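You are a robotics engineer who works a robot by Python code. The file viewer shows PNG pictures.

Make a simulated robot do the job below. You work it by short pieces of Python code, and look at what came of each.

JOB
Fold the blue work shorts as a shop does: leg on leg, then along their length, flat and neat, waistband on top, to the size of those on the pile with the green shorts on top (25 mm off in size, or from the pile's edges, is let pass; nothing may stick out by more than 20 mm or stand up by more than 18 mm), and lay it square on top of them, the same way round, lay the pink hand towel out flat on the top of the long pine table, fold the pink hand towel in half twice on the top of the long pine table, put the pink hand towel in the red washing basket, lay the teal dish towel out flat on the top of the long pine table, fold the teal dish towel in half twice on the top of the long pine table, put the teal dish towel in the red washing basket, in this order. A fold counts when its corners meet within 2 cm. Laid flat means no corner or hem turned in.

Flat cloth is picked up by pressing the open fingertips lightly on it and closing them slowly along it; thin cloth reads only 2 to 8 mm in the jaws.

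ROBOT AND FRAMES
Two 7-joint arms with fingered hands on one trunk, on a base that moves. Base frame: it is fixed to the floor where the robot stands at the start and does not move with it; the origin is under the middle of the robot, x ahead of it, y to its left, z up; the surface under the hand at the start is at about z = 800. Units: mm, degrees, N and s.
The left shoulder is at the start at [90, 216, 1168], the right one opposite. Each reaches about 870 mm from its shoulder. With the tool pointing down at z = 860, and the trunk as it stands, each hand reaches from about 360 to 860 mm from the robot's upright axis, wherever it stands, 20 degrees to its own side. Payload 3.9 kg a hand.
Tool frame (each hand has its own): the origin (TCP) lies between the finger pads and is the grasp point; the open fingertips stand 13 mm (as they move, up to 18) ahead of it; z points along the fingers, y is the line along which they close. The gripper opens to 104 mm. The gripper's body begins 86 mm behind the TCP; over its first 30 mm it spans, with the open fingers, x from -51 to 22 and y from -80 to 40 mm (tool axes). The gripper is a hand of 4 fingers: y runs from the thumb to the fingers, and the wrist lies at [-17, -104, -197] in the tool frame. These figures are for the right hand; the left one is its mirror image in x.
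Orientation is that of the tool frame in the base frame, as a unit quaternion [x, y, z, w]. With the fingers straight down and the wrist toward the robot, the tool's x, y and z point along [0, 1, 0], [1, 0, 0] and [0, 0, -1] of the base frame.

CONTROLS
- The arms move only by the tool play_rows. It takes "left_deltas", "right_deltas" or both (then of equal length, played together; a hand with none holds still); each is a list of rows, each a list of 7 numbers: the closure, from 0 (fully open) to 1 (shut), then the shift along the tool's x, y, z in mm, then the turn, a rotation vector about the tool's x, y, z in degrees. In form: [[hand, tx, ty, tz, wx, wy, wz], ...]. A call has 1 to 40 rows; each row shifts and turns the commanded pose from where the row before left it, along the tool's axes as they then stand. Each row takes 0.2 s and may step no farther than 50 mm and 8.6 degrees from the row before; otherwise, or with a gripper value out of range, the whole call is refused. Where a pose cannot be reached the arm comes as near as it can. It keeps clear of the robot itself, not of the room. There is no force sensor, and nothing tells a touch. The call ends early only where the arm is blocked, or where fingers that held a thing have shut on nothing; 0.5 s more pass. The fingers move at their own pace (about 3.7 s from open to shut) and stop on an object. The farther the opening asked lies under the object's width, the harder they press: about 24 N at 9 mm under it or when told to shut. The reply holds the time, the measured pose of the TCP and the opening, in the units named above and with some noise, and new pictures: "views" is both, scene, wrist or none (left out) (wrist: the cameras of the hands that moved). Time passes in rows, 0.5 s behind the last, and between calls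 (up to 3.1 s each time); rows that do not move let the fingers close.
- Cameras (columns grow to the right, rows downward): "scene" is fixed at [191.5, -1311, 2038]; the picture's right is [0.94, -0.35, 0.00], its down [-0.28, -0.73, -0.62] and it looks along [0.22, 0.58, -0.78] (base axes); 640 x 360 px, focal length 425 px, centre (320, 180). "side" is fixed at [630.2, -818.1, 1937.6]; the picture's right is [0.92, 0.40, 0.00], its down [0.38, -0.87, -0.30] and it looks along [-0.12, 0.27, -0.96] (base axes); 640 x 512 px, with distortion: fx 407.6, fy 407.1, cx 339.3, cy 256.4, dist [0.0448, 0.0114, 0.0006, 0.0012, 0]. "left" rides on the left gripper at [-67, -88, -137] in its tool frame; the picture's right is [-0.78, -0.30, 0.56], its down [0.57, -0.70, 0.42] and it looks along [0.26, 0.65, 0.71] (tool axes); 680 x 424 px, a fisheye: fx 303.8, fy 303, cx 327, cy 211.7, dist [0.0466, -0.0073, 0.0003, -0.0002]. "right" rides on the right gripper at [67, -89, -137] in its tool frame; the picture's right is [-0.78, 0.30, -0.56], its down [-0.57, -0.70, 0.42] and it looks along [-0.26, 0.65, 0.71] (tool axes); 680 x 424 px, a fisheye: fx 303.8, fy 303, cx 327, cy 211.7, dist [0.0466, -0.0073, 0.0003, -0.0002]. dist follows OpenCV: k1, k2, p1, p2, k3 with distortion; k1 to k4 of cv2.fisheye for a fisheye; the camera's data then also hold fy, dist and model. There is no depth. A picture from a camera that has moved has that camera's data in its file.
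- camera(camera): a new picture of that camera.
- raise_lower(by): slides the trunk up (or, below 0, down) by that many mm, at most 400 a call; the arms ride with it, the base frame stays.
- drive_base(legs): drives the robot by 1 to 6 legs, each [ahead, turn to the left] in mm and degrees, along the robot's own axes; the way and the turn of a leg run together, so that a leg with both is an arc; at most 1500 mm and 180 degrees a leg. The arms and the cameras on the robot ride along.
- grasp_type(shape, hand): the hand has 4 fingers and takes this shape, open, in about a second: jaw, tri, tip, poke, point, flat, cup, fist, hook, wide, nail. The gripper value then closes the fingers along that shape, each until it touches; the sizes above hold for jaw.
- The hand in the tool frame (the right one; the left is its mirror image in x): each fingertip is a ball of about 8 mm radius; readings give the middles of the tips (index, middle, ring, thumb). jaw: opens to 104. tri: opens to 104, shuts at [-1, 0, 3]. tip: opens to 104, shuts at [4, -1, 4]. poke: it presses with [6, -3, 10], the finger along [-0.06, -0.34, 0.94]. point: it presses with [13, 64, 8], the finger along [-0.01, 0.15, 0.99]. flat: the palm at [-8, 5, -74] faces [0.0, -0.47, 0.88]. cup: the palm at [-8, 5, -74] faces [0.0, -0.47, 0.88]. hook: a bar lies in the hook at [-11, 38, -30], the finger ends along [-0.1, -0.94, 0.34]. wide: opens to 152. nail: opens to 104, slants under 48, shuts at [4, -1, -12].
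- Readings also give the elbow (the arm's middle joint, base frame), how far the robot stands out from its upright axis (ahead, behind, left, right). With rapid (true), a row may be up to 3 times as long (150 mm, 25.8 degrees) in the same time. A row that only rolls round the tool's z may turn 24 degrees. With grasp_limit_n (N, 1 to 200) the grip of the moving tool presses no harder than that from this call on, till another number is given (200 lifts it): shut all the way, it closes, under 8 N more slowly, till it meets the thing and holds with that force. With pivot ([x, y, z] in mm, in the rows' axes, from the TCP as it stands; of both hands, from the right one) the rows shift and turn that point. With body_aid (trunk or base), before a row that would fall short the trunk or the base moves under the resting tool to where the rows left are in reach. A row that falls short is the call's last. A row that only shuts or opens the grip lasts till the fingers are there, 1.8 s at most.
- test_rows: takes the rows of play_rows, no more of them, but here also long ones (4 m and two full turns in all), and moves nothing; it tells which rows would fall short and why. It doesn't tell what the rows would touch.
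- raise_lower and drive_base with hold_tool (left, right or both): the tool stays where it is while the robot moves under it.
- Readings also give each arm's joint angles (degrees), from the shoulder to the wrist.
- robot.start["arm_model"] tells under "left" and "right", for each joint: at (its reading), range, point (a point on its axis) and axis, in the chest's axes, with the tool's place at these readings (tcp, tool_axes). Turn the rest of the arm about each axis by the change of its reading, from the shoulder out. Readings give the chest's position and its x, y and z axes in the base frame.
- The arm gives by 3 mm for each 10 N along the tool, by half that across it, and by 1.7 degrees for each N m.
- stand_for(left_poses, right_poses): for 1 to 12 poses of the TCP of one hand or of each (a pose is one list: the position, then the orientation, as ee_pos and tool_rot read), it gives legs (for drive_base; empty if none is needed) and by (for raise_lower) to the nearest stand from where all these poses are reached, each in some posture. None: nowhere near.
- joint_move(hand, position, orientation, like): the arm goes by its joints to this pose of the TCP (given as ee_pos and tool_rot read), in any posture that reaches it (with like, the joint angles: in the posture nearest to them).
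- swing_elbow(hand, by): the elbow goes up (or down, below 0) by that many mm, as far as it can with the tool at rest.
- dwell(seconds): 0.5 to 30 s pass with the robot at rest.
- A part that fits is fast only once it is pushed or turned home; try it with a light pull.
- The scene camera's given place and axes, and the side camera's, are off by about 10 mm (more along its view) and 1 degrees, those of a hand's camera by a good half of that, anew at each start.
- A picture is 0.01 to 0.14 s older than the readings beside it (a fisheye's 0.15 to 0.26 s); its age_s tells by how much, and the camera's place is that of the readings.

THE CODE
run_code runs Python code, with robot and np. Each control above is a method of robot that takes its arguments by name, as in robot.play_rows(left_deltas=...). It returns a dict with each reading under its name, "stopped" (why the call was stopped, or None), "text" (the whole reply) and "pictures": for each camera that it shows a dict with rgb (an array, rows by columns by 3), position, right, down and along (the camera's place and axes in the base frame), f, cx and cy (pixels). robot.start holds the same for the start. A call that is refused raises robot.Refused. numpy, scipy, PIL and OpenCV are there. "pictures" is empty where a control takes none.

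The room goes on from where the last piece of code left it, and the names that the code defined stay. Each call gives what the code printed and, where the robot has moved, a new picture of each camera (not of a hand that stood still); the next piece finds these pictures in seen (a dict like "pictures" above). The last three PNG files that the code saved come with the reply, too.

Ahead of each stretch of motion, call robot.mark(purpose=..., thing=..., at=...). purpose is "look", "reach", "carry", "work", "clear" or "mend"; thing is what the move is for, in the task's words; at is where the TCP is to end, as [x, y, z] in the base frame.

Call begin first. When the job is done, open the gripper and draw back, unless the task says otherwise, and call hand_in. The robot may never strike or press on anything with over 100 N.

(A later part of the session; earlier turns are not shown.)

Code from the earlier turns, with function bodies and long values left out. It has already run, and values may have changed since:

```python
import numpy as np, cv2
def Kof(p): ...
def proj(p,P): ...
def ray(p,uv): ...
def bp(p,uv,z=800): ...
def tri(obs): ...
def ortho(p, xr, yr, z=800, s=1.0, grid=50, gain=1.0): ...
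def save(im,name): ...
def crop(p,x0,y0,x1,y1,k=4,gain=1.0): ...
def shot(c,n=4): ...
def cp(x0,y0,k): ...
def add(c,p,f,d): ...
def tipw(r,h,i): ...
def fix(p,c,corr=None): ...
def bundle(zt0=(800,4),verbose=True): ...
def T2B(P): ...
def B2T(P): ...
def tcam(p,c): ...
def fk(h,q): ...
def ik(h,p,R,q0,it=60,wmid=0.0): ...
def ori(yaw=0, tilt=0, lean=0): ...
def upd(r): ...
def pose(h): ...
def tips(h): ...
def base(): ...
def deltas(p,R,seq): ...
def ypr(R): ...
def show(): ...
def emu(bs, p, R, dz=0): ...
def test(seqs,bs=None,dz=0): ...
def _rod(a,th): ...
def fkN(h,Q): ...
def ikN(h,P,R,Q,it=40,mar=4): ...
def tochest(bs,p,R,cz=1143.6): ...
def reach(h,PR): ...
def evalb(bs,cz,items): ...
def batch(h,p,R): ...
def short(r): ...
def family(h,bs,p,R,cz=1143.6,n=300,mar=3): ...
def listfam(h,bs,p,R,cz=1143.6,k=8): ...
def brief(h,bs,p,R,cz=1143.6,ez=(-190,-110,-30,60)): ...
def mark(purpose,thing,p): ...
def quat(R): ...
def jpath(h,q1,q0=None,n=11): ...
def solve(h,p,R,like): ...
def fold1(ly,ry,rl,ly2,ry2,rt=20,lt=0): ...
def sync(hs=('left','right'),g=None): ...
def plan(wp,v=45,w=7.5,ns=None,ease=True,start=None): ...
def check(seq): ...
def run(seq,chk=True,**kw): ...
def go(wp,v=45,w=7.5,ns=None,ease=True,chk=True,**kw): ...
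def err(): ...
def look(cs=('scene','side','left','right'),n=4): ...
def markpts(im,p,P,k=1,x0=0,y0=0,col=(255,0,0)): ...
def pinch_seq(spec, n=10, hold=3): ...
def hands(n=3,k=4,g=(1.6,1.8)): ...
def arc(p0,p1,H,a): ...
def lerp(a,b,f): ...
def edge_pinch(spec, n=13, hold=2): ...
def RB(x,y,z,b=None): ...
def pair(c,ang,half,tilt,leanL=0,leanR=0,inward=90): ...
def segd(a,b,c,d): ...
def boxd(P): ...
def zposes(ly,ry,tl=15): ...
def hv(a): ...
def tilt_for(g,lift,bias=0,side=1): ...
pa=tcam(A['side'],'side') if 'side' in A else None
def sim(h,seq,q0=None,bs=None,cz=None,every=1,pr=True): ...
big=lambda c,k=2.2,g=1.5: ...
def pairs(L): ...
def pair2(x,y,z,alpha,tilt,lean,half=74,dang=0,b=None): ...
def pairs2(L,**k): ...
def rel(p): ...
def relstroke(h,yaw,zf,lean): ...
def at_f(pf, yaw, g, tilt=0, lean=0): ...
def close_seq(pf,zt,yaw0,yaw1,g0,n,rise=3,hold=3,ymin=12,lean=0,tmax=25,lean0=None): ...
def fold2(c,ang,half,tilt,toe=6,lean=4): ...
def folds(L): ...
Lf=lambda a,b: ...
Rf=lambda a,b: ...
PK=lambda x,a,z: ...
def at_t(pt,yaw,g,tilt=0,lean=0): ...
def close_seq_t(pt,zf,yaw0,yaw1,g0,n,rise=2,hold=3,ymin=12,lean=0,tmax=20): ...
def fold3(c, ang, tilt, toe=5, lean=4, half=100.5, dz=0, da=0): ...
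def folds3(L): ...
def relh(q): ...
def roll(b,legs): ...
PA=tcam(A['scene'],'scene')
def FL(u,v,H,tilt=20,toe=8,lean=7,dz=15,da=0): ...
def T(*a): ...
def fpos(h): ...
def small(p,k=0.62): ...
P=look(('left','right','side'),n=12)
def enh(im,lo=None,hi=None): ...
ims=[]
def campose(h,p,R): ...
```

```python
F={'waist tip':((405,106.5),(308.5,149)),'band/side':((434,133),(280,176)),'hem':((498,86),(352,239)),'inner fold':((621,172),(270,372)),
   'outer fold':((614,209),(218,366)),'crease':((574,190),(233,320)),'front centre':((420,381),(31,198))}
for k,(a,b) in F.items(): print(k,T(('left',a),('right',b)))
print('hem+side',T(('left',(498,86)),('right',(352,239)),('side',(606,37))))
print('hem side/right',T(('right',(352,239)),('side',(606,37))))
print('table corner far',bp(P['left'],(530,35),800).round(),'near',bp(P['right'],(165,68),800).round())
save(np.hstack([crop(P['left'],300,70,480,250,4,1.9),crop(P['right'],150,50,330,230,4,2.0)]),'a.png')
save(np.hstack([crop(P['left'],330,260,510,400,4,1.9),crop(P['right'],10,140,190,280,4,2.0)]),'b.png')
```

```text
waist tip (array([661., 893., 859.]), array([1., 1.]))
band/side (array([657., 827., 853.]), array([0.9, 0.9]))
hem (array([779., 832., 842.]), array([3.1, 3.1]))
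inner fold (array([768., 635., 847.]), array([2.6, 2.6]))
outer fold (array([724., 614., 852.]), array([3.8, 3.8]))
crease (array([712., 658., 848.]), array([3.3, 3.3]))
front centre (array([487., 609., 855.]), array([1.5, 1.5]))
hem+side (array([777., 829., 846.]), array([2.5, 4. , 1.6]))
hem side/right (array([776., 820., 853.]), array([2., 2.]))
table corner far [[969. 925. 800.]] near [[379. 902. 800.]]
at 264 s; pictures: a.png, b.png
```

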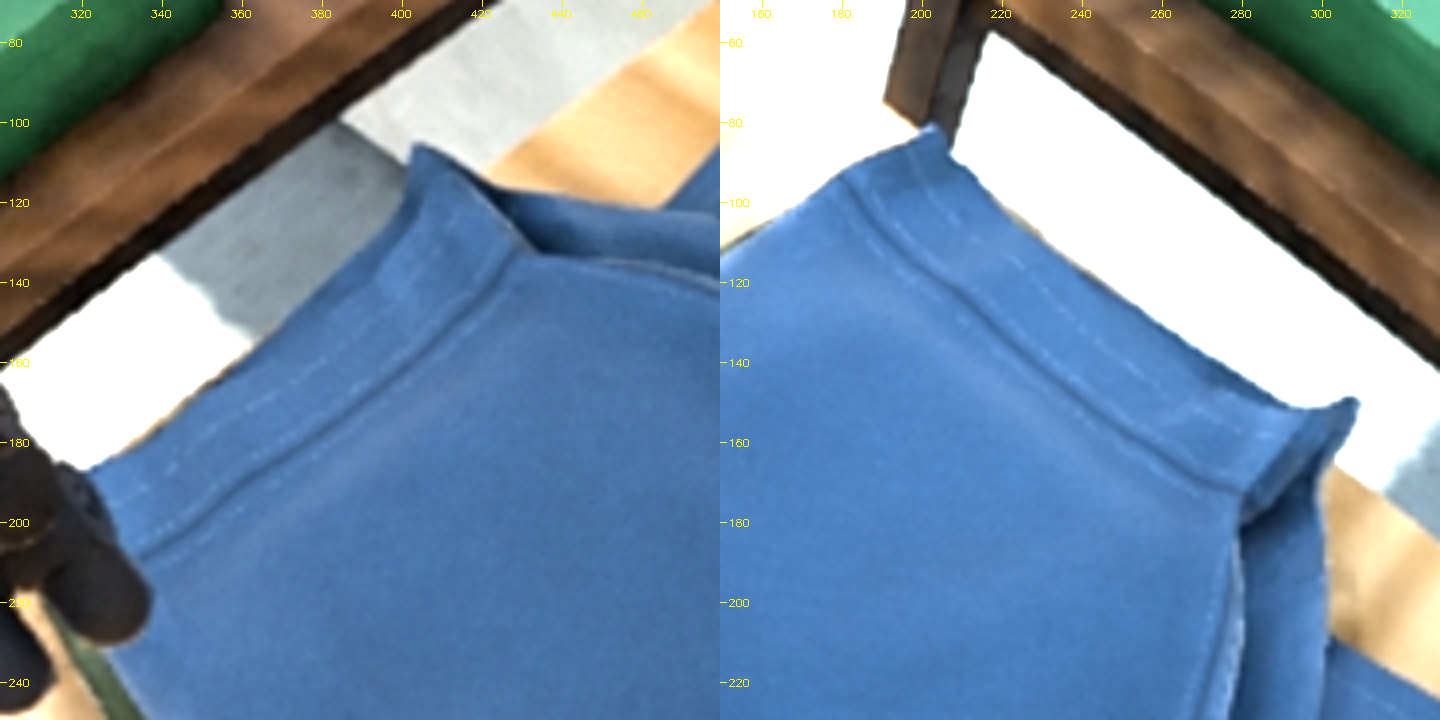

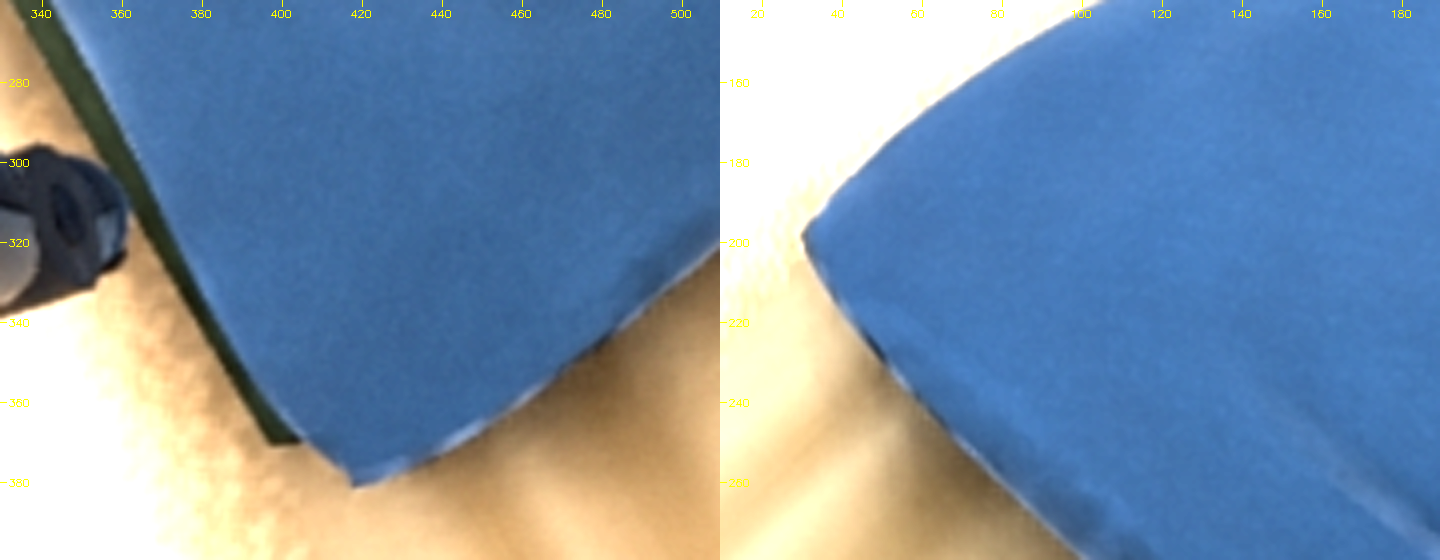

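```python
CT={}
for h in ('left','right'):
    p,R=pose(h)[:2]; c=P[h]
    CT[h]=dict(pos=R.T@(c['position']-p),right=R.T@c['right'],down=R.T@c['down'],along=R.T@c['along'])
    print(h,{k:np.round(v,3).tolist() for k,v in CT[h].items()})
def campose(h,p,R):
    d=dict(P[h]); t=CT[h]; d.update(position=np.asarray(p,float)+R@t['pos'],right=R@t['right'],down=R@t['down'],along=R@t['along']); return d
l0=campose('left',(497.2,589.1,865.2),ori(81.8,2.3,-5.1)); r0=campose('right',(714.4,590.7,867.9),ori(98,2,4.9))
def TT(*a):
    X,r=tri(list(a)); return np.round(X,1),np.round(r,1)
print('centre',TT((l0,(240,108)),(r0,(286,8)),(P['right'],(203,81))), TT((r0,(286,8)),(P['right'],(203,81))), TT((l0,(240,108)),(P['right'],(203,81))))
print('tip',TT((l0,(333.5,29)),(r0,(390,79.5)),(P['left'],(404,106)),(P['right'],(308.5,149))),TT((l0,(333.5,29)),(P['left'],(404,106))),TT((r0,(390,79.5)),(P['right'],(308.5,149))))
print('band/side',TT((l0,(356,40.5)),(P['left'],(434,133))),TT((r0,(376,100)),(P['right'],(280,174))))
print('band/centre',TT((r0,(258,20)),(P['right'],(181,93))))
print('front centre',TT((l0,(311,266)),(P['left'],(419,381))),TT((r0,(104,70)),(P['right'],(31,198))))
print('green centre', bp(P['left'],(397,370),836).round())
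```

```text
left {'pos': [-61.964, -94.005, -136.699], 'right': [-0.781, -0.291, 0.553], 'down': [0.567, -0.701, 0.432], 'along': [0.262, 0.65, 0.713]}
right {'pos': [73.974, -91.093, -134.791], 'right': [-0.784, 0.297, -0.545], 'down': [-0.565, -0.706, 0.428], 'along': [-0.257, 0.643, 0.721]}
centre (array([492.2, 863.1, 866.5]), array([1.8, 3. , 1.6])) (array([496.7, 856.7, 870.5]), array([1.5, 1.5])) (array([491. , 861.9, 866.3]), array([0.7, 0.7]))
tip (array([659.8, 892.7, 861.1]), array([3.1, 1.5, 0.6, 3.1])) (array([657.4, 890.6, 863.7]), array([1.2, 1.2])) (array([661.4, 884.7, 864.4]), array([0.1, 0.1]))
band/side (array([654. , 823.5, 858.2]), array([1.2, 1.2])) (array([660.3, 825. , 855.5]), array([4.4, 4.4]))
band/centre (array([473.7, 844.1, 839.4]), array([1.2, 1.2]))
front centre (array([481.4, 611.9, 841.1]), array([2.2, 2.2])) (array([485.3, 608.3, 850.7]), array([1.4, 1.4]))
green centre [[470. 633. 836.]]
at 264 s; pictures: none, as the robot has not moved
```

```python
wp={'left':[at_f((500,825,895),72,0.7,-8,-6),at_f((498,853,860),72,0.7,-8,-6)],
    'right':[at_f((650,850,897),108,0.7,-8,6),at_f((646,871,862),108,0.7,-8,6)]}
seq=plan(wp,v=40)
sim('left',seq['left'],every=2); sim('right',seq['right'],every=2)
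for h in wp: print(h,campose(h,*wp[h][-1][:2])['position'].round())
mark('work','blue work shorts',wp['left'][-1][0])
r=run(seq)
err()
P=look(('left','right'))
save(np.vstack([big('left',1.7,1.4),big('right',1.7,1.6)]),'a.png')
```

```text
0 [499. 689. 983.] e 0.0 [89, 13, -76, 88, -128, 95, -69] el [ 160.  760. 1236.] wr [ 453.  591. 1178.] box 220.0
2 [497. 732. 961.] e 0.0 [86, 19, -77, 86, -127, 86, -78] el [ 132.  776. 1225.] wr [ 445.  648. 1161.] box 264.0
4 [494. 781. 922.] e 0.0 [81, 22, -78, 80, -127, 75, -90] el [ 109.  785. 1206.] wr [ 435.  713. 1127.] box 319.0
6 [491. 823. 878.] e 0.0 [77, 22, -80, 72, -126, 66, -98] el [ 102.  783. 1183.] wr [ 430.  762. 1085.] box 362.0
7 [490. 831. 867.] e 0.0 [76, 21, -80, 70, -127, 64, -100] el [ 103.  782. 1177.] wr [ 430.  770. 1073.] box 369.0
0 [731. 693. 987.] e 0.0 [12, 72, -6, 105, 88, -66, -14] el [ 663.  266. 1145.] wr [ 780.  597. 1182.] box 491.0
2 [692. 753. 964.] e 0.0 [27, 64, -20, 100, 81, -68, -11] el [ 663.  329. 1127.] wr [ 746.  670. 1164.] box 494.0
4 [665. 807. 925.] e 0.0 [37, 53, -31, 88, 76, -69, -14] el [ 648.  395. 1111.] wr [ 723.  740. 1129.] box 515.0
6 [655. 843. 880.] e 0.0 [43, 45, -36, 74, 74, -67, -20] el [ 626.  442. 1101.] wr [ 715.  783. 1087.] box 538.0
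7 [654. 849. 869.] e 0.0 [44, 43, -37, 71, 74, -66, -21] el [ 621.  449. 1099.] wr [ 714.  788. 1075.] box 541.0
left [ 511.  746. 1021.]
right [ 621.  763. 1022.]
left cmd [490.  830.8 867.1] g 0.70 err [-0.6 -1.2  0.6] rot [-0.   0.1  0. ] gap 29.3 
    tipsT [[505.8, 848.0, 860.6], [487.2, 854.2, 858.9], [466.2, 862.6, 861.0], [482.0, 807.3, 867.5]] 
    tool [[-9.1, 23.4, 4.9], [10.6, 23.5, 4.5], [32.8, 24.4, 0.0], [0.1, -23.3, 3.4]]
right cmd [654.  848.8 869.1] g 0.70 err [-0.5 -1.9  1.3] rot [-0.1 -0.  -0. ] gap 31.6 
    tipsT [[637.5, 865.4, 864.2], [656.3, 872.2, 862.2], [676.4, 879.8, 864.0], [662.4, 823.9, 869.8]] 
    tool [[8.8, 23.3, 4.0], [-11.3, 23.9, 3.8], [-32.5, 24.3, -0.3], [-1.4, -24.3, 3.8]]
at 266 s; pictures: scene, right, left, side, a.png
```

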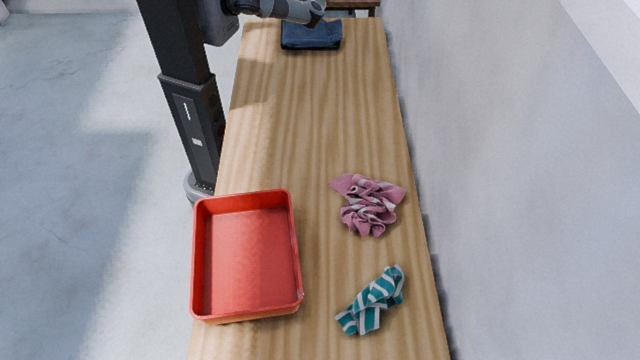

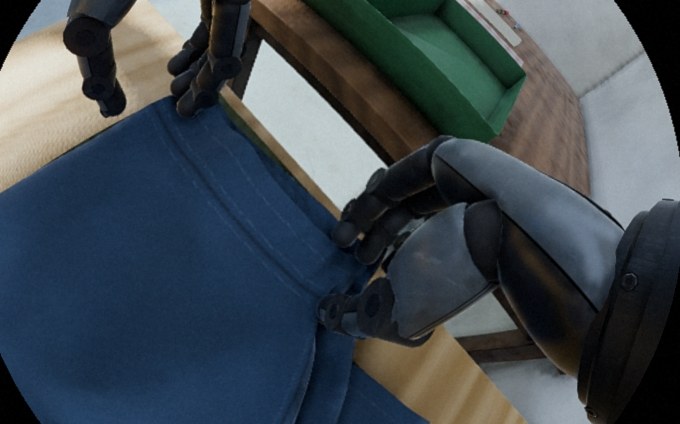

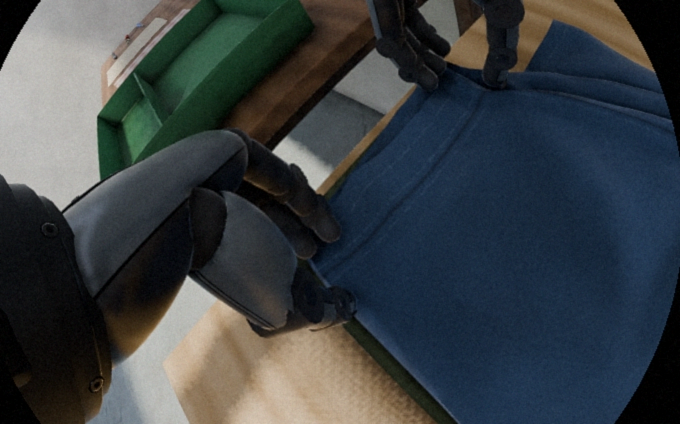

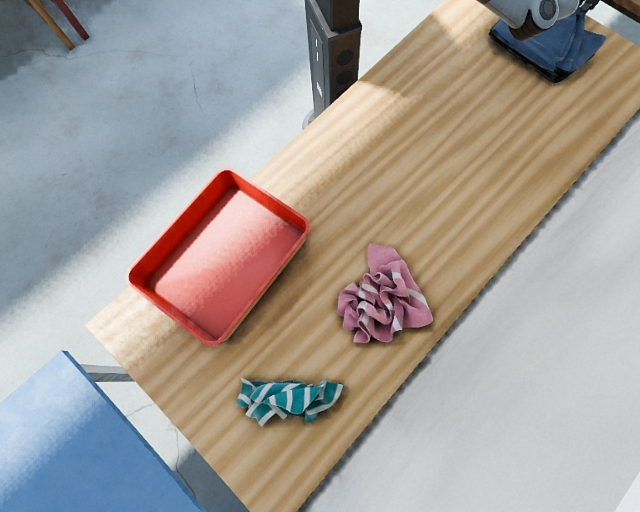

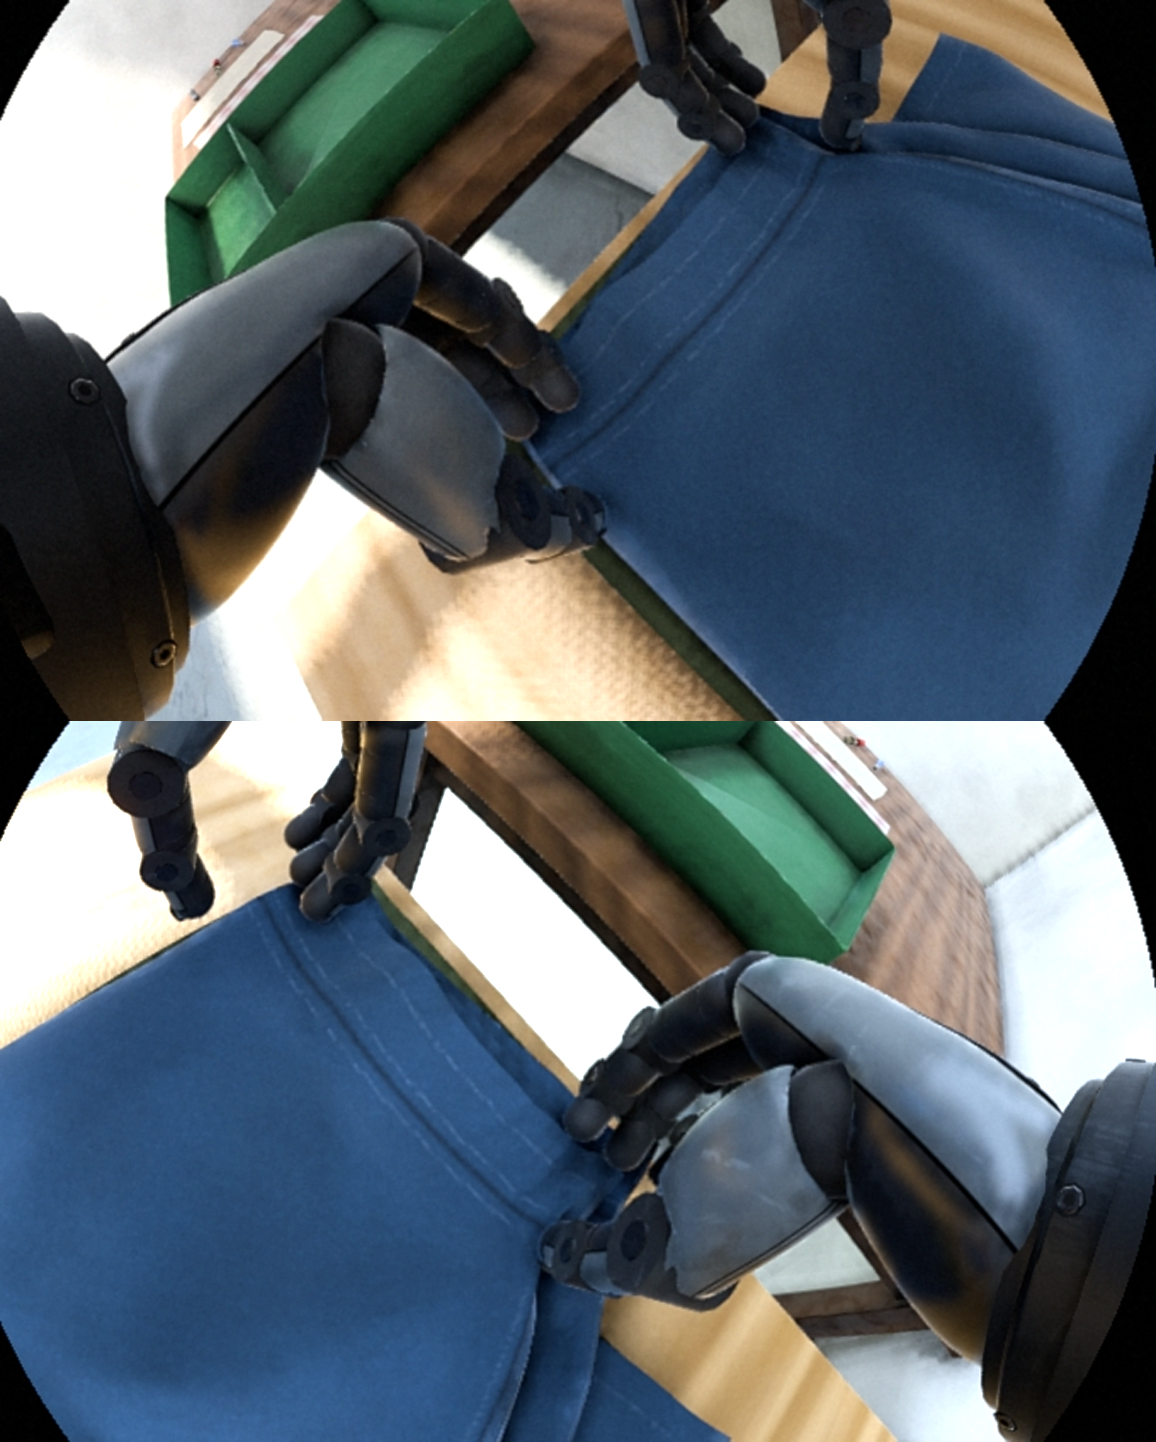

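```python
wp={'left':[at_f((498,855,851),72,0.7,-10,-6)],'right':[at_f((646,871,853),108,0.7,-10,6)]}
seq=plan(wp,ns=[3])
r=run(seq)
err()
P=look(('left','right'))
save(np.vstack([big('left',1.7,1.4),big('right',1.7,1.6)]),'a.png')
```

```text
left cmd [490.  833.1 858.9] g 0.70 err [-1.1 -0.6  0.6] rot [-0.2 -0.   0.1] gap 29.3 
    tipsT [[505.1, 850.7, 852.6], [486.7, 856.8, 850.0], [465.8, 865.4, 851.9], [481.5, 810.2, 860.1]] 
    tool [[-9.0, 23.3, 4.0], [10.6, 23.5, 4.5], [32.8, 24.4, 0.0], [0.1, -23.3, 3.4]]
right cmd [654.  849.1 860.9] g 0.70 err [-0.3 -1.6  1.7] rot [-0.1  0.1  0.2] gap 31.6 
    tipsT [[637.7, 865.8, 855.6], [656.6, 872.5, 853.6], [676.7, 880.1, 855.3], [662.6, 824.5, 862.9]] 
    tool [[8.8, 23.3, 4.0], [-11.3, 23.9, 3.8], [-32.5, 24.3, -0.3], [-1.4, -24.3, 3.8]]
at 267 s; pictures: scene, right, left, side, a.png
```

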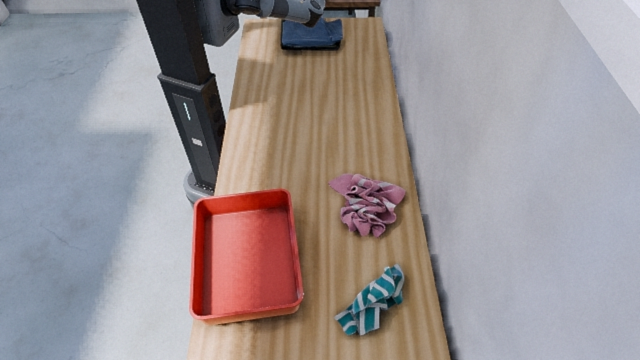

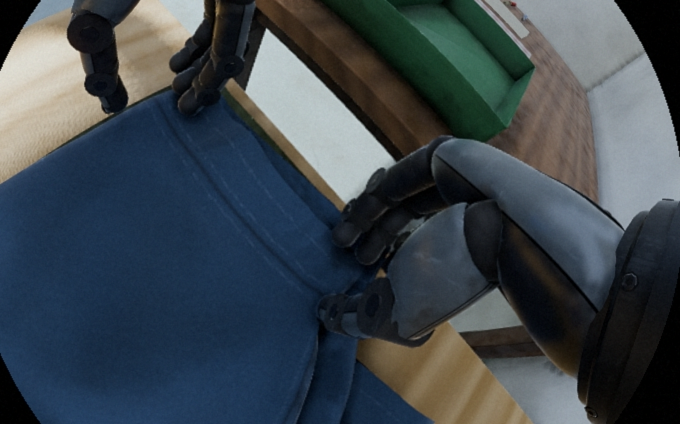

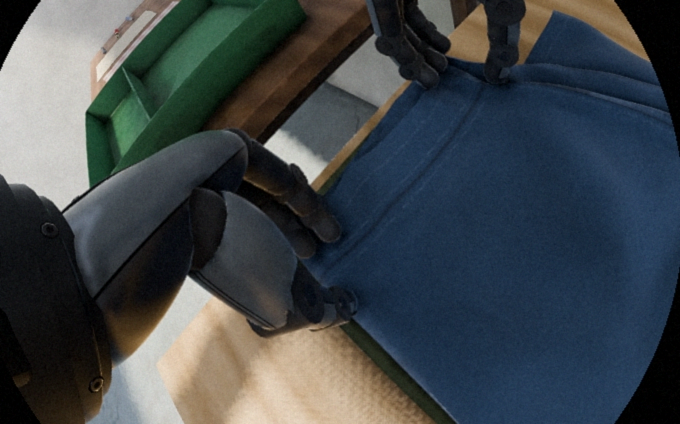

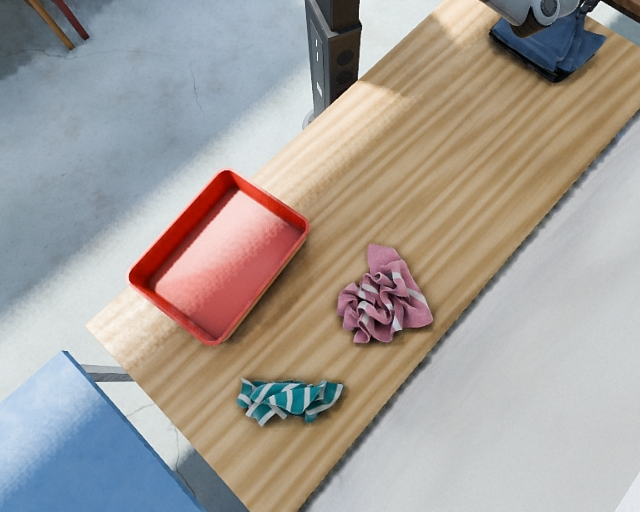

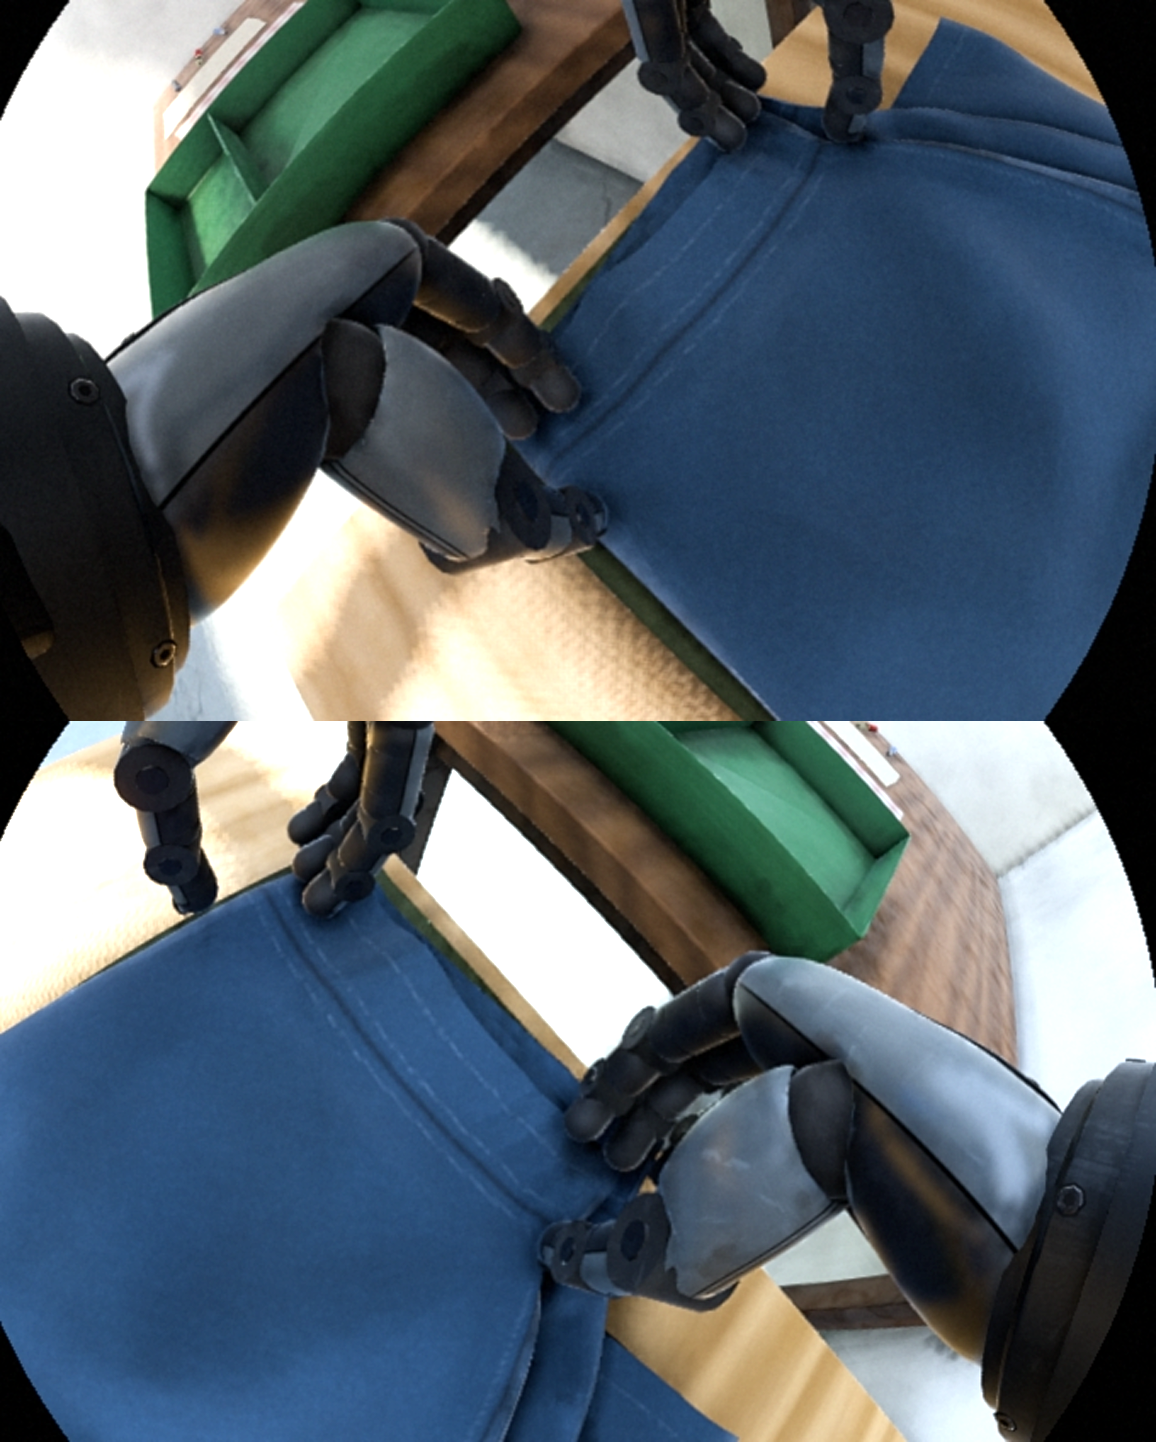

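```python
wp={'left':[at_f((498,856,845),72,0.7,-13,-6)],'right':[at_f((646,871,847),108,0.7,-13,6)]}
seq=plan(wp,ns=[2])
r=run(seq)
err()
P=look(('left','right'))
save(np.vstack([big('left',1.7,1.4),big('right',1.7,1.6)]),'a.png')
```

```text
left cmd [490.  834.6 854.1] g 0.70 err [-0.8 -0.5  1.1] rot [-0.2 -0.   0.3] gap 30.7 
    tipsT [[505.5, 851.7, 847.2], [487.1, 857.9, 844.6], [466.3, 866.7, 846.4], [480.9, 809.6, 857.7]] 
    tool [[-9.0, 23.3, 4.0], [10.6, 23.5, 4.5], [32.8, 24.4, 0.0], [0.0, -25.8, 3.3]]
right cmd [654.  849.6 856.1] g 0.70 err [ 0.1 -1.3  2.3] rot [-0.3 -0.1 -0. ] gap 31.6 
    tipsT [[638.1, 866.1, 850.3], [656.9, 872.8, 848.3], [676.9, 880.7, 850.0], [662.2, 824.7, 860.6]] 
    tool [[8.8, 23.3, 4.0], [-11.3, 23.9, 3.8], [-32.5, 24.3, -0.3], [-0.2, -24.8, 3.3]]
at 268 s; pictures: scene, right, left, side, a.png
```

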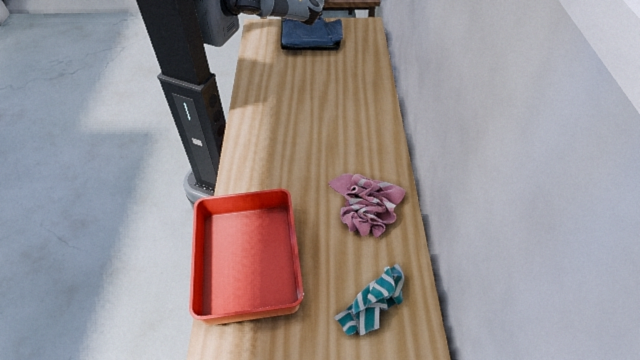

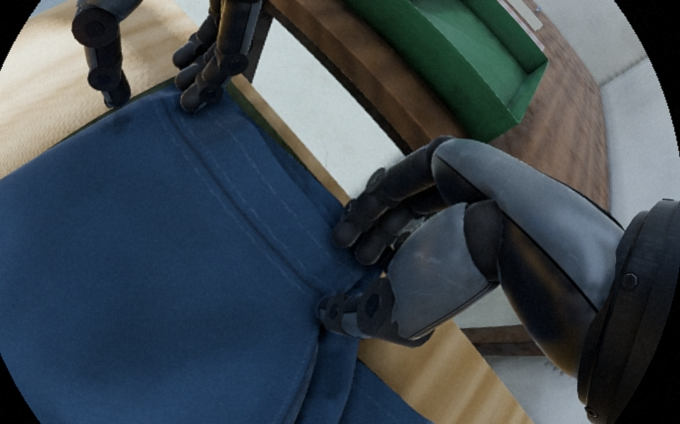

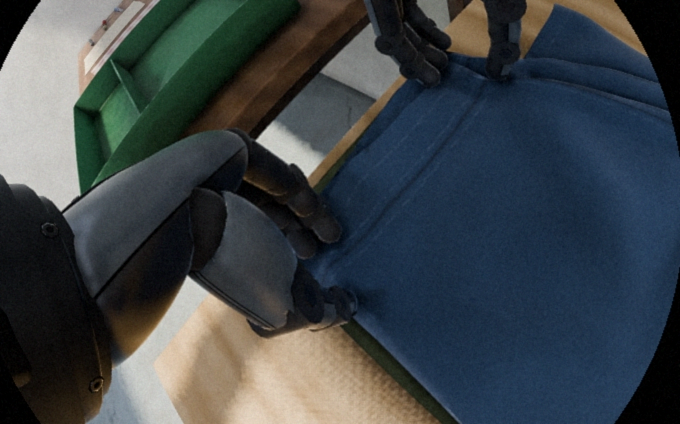

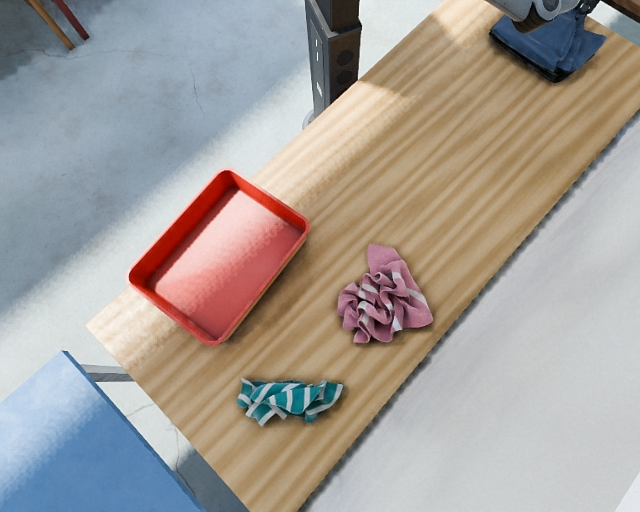

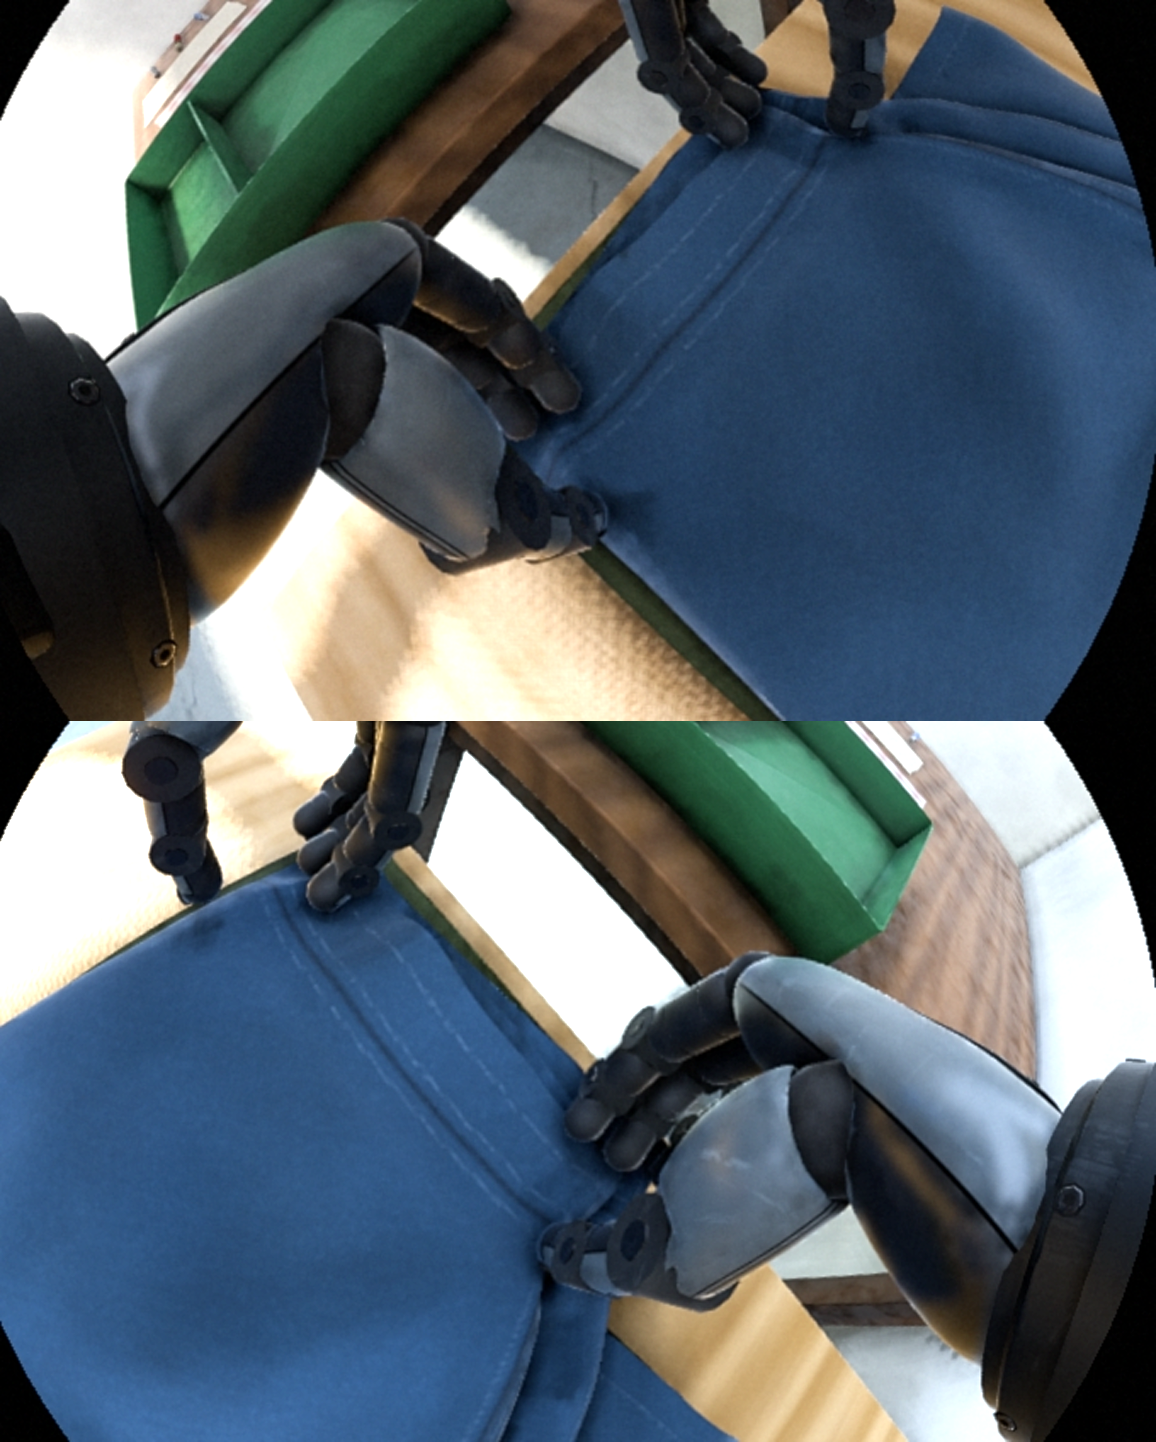

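```python
wp={'left':[at_f((498,856,842),72,0.7,-15,-6)]*2,'right':[at_f((646,871,844.5),108,0.7,-15,6)]*2}
r=run(plan(wp,ns=[1,2]))
err()
wp={'left':[at_f((498,850,885),72,0.7,-10,-6),(np.array([485,680,900.]),ori(78,8,-6),0.6)],
    'right':[at_f((650,865,888),108,0.7,-10,6),(np.array([715,690,905.]),ori(102,8,6),0.6)]}
seq=plan(wp)
mark('clear','blue work shorts',wp['left'][-1][0])
r=run(seq)
show()
P=look(n=6); P1=P
save(np.vstack([big('left',1.7,1.4),big('right',1.7,1.6)]),'a.png')
```

```text
left cmd [490.1 834.9 851.9] g 0.70 err [-1.  -0.7  2.4] rot [-0.6 -0.1  0.1] gap 30.4 
    tipsT [[505.3, 851.6, 845.6], [486.4, 858.3, 842.9], [466.0, 866.6, 844.7], [480.8, 809.8, 857.5]] 
    tool [[-9.0, 23.3, 4.0], [11.2, 23.9, 4.4], [32.8, 24.4, 0.0], [0.0, -25.8, 3.3]]
right cmd [653.9 849.9 854.4] g 0.70 err [-0.4 -1.2  3. ] rot [-0.2 -0.3  0. ] gap 29.3 
    tipsT [[637.4, 866.0, 847.4], [656.5, 873.0, 846.5], [676.1, 879.1, 848.3], [661.8, 825.3, 860.5]] 
    tool [[9.0, 23.5, 5.1], [-11.3, 23.9, 3.8], [-31.6, 22.7, 0.2], [-0.2, -24.8, 3.3]]
t 271.7 stopped None base [157.  346.6  65.3] chest z 1229.0
left [483.8 679.8 900.1] ypr [77.9  8.2 -6.2] gap 39.7 q [82.0, 11.0, -86.0, 93.0, -144.0, 93.0, -62.0] elb [ 159.  751. 1191.]
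   tips [[-8.6, 28.5, 3.8], [10.9, 29.1, 3.6], [32.1, 29.1, -0.6], [0.8, -28.7, 3.2]]
right [713.9 689.1 906.3] ypr [102.2   8.1   5.8] gap 40.9 q [3.0, 66.0, -8.0, 104.0, 89.0, -51.0, -26.0] elb [ 647.  241. 1112.]
   tips [[8.9, 28.0, 4.0], [-10.7, 28.2, 3.3], [-31.5, 28.6, -0.4], [-0.2, -29.0, 2.9]]
at 272 s; pictures: scene, right, left, side, a.png
```

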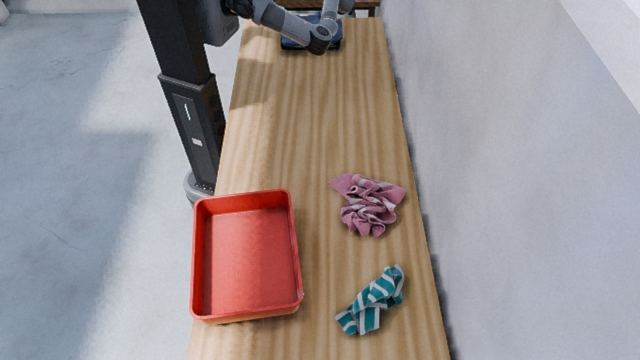

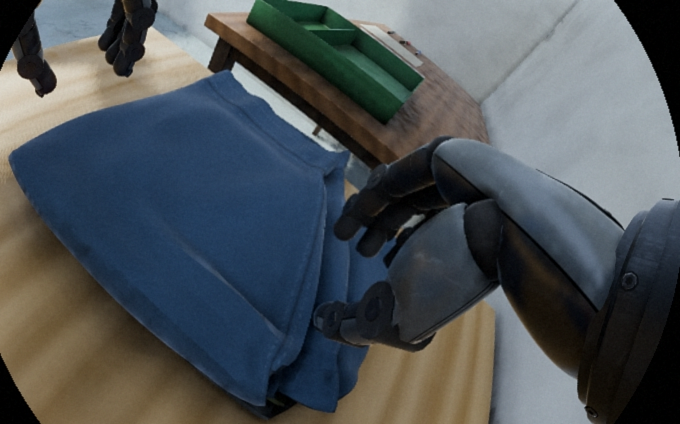

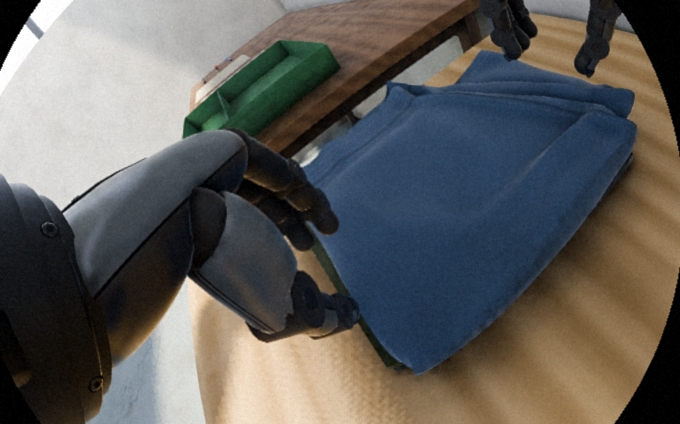

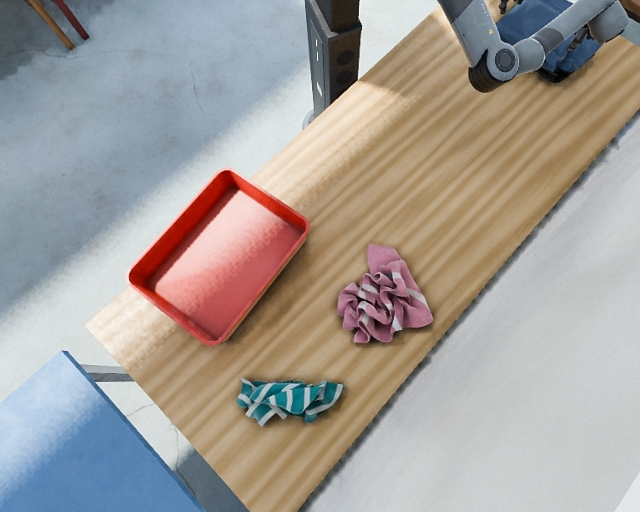

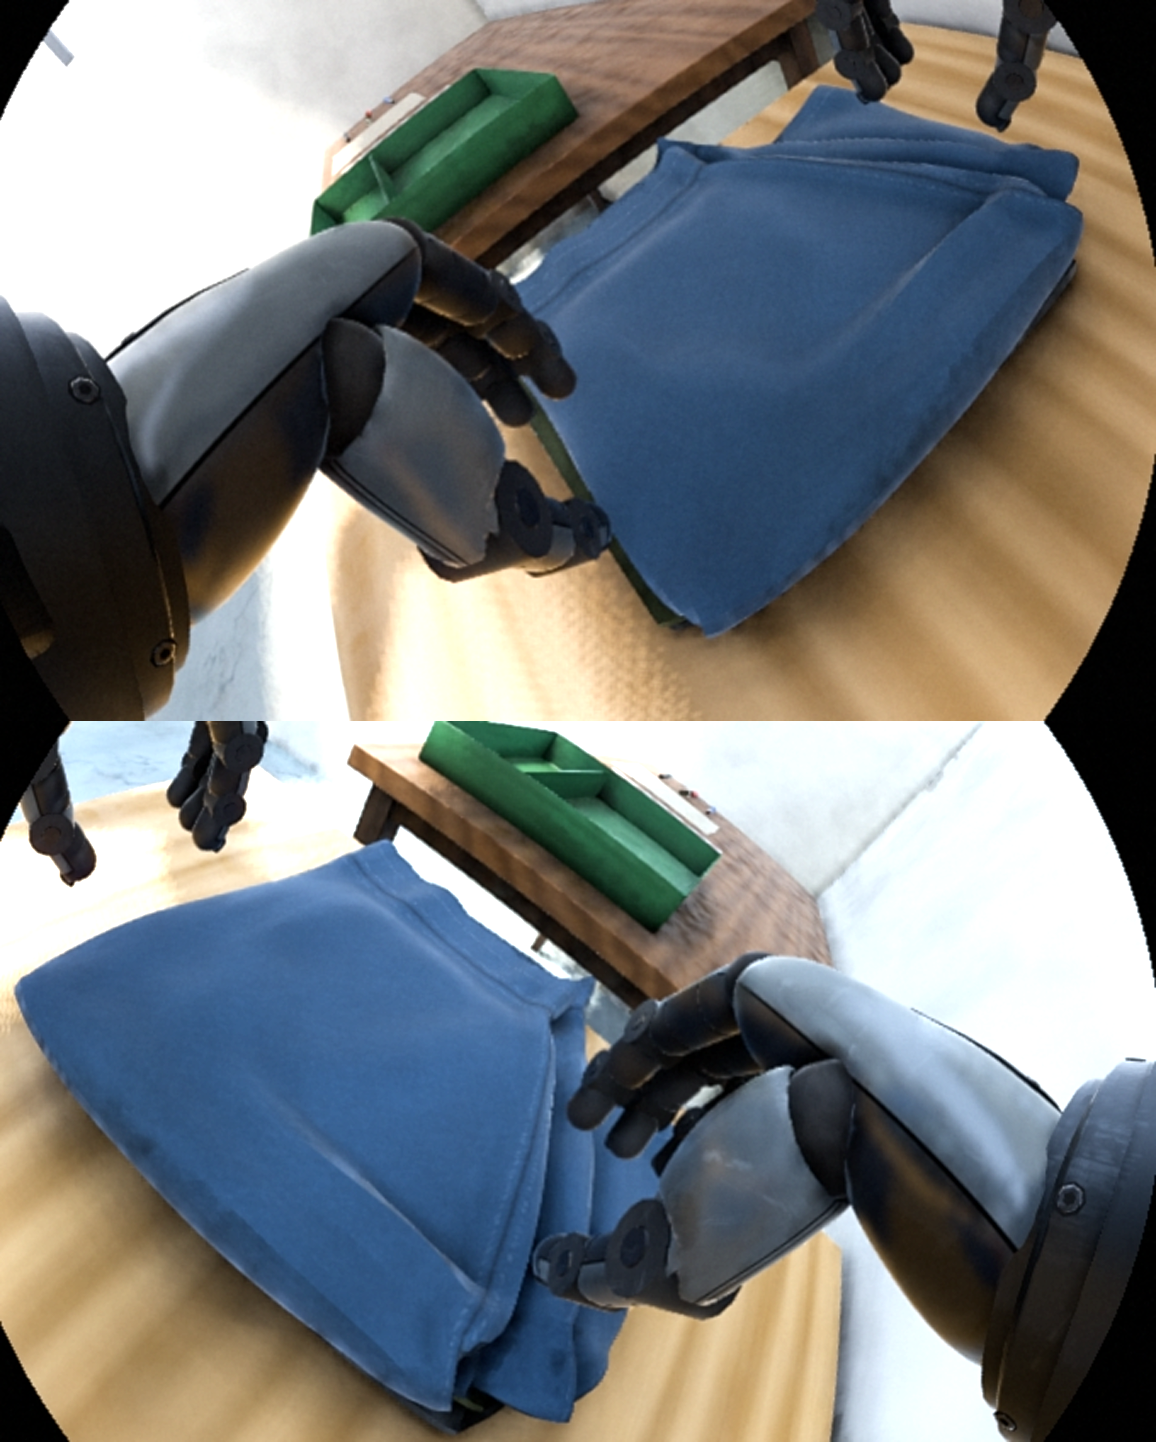

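```python
print('tip',T(('left',(388,82)),('right',(348,151))))
for z in (845,850,855,860,865): print(z,bp(P['right'],(230,70),z).round())
print('band/side',T(('left',(410,96)),('right',(325,173))))
print('inner fold',T(('left',(633,93)),('right',(334,411))))
print('outer fold',T(('left',(636,125)),('right',(265,405))))
print('crease',T(('left',(586,113)),('right',(283,336))))
print('front centre',T(('left',(417,373)),('right',(10,156))))
ims=[ortho(P[c],(430,830),(580,930),z=850,s=1.6,grid=50,gain=g) for c,g in (('left',1.7),('right',1.8))]
save(np.hstack(ims),'a.png')
save(np.hstack([crop(P['left'],280,50,480,200,4,1.9),crop(P['right'],180,50,380,200,4,2.0)]),'b.png')
save(np.hstack([crop(P['right'],200,290,380,424,5,2.6),crop(P['left'],520,60,660,194,5,2.2)]),'c.png')
```

```text
tip (array([661., 897., 853.]), array([0.2, 0.2]))
845 [[472. 891. 845.]]
850 [[477. 883. 850.]]
855 [[483. 874. 855.]]
860 [[488. 866. 860.]]
865 [[494. 857. 865.]]
band/side (array([658., 848., 843.]), array([2.9, 2.9]))
inner fold (array([767., 637., 852.]), array([2.1, 2.1]))
outer fold (array([724., 617., 854.]), array([3.1, 3.1]))
crease (array([711., 659., 855.]), array([1.6, 1.6]))
front centre (array([485., 609., 857.]), array([0.3, 0.3]))
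at 272 s; pictures: a.png, b.png, c.png
```

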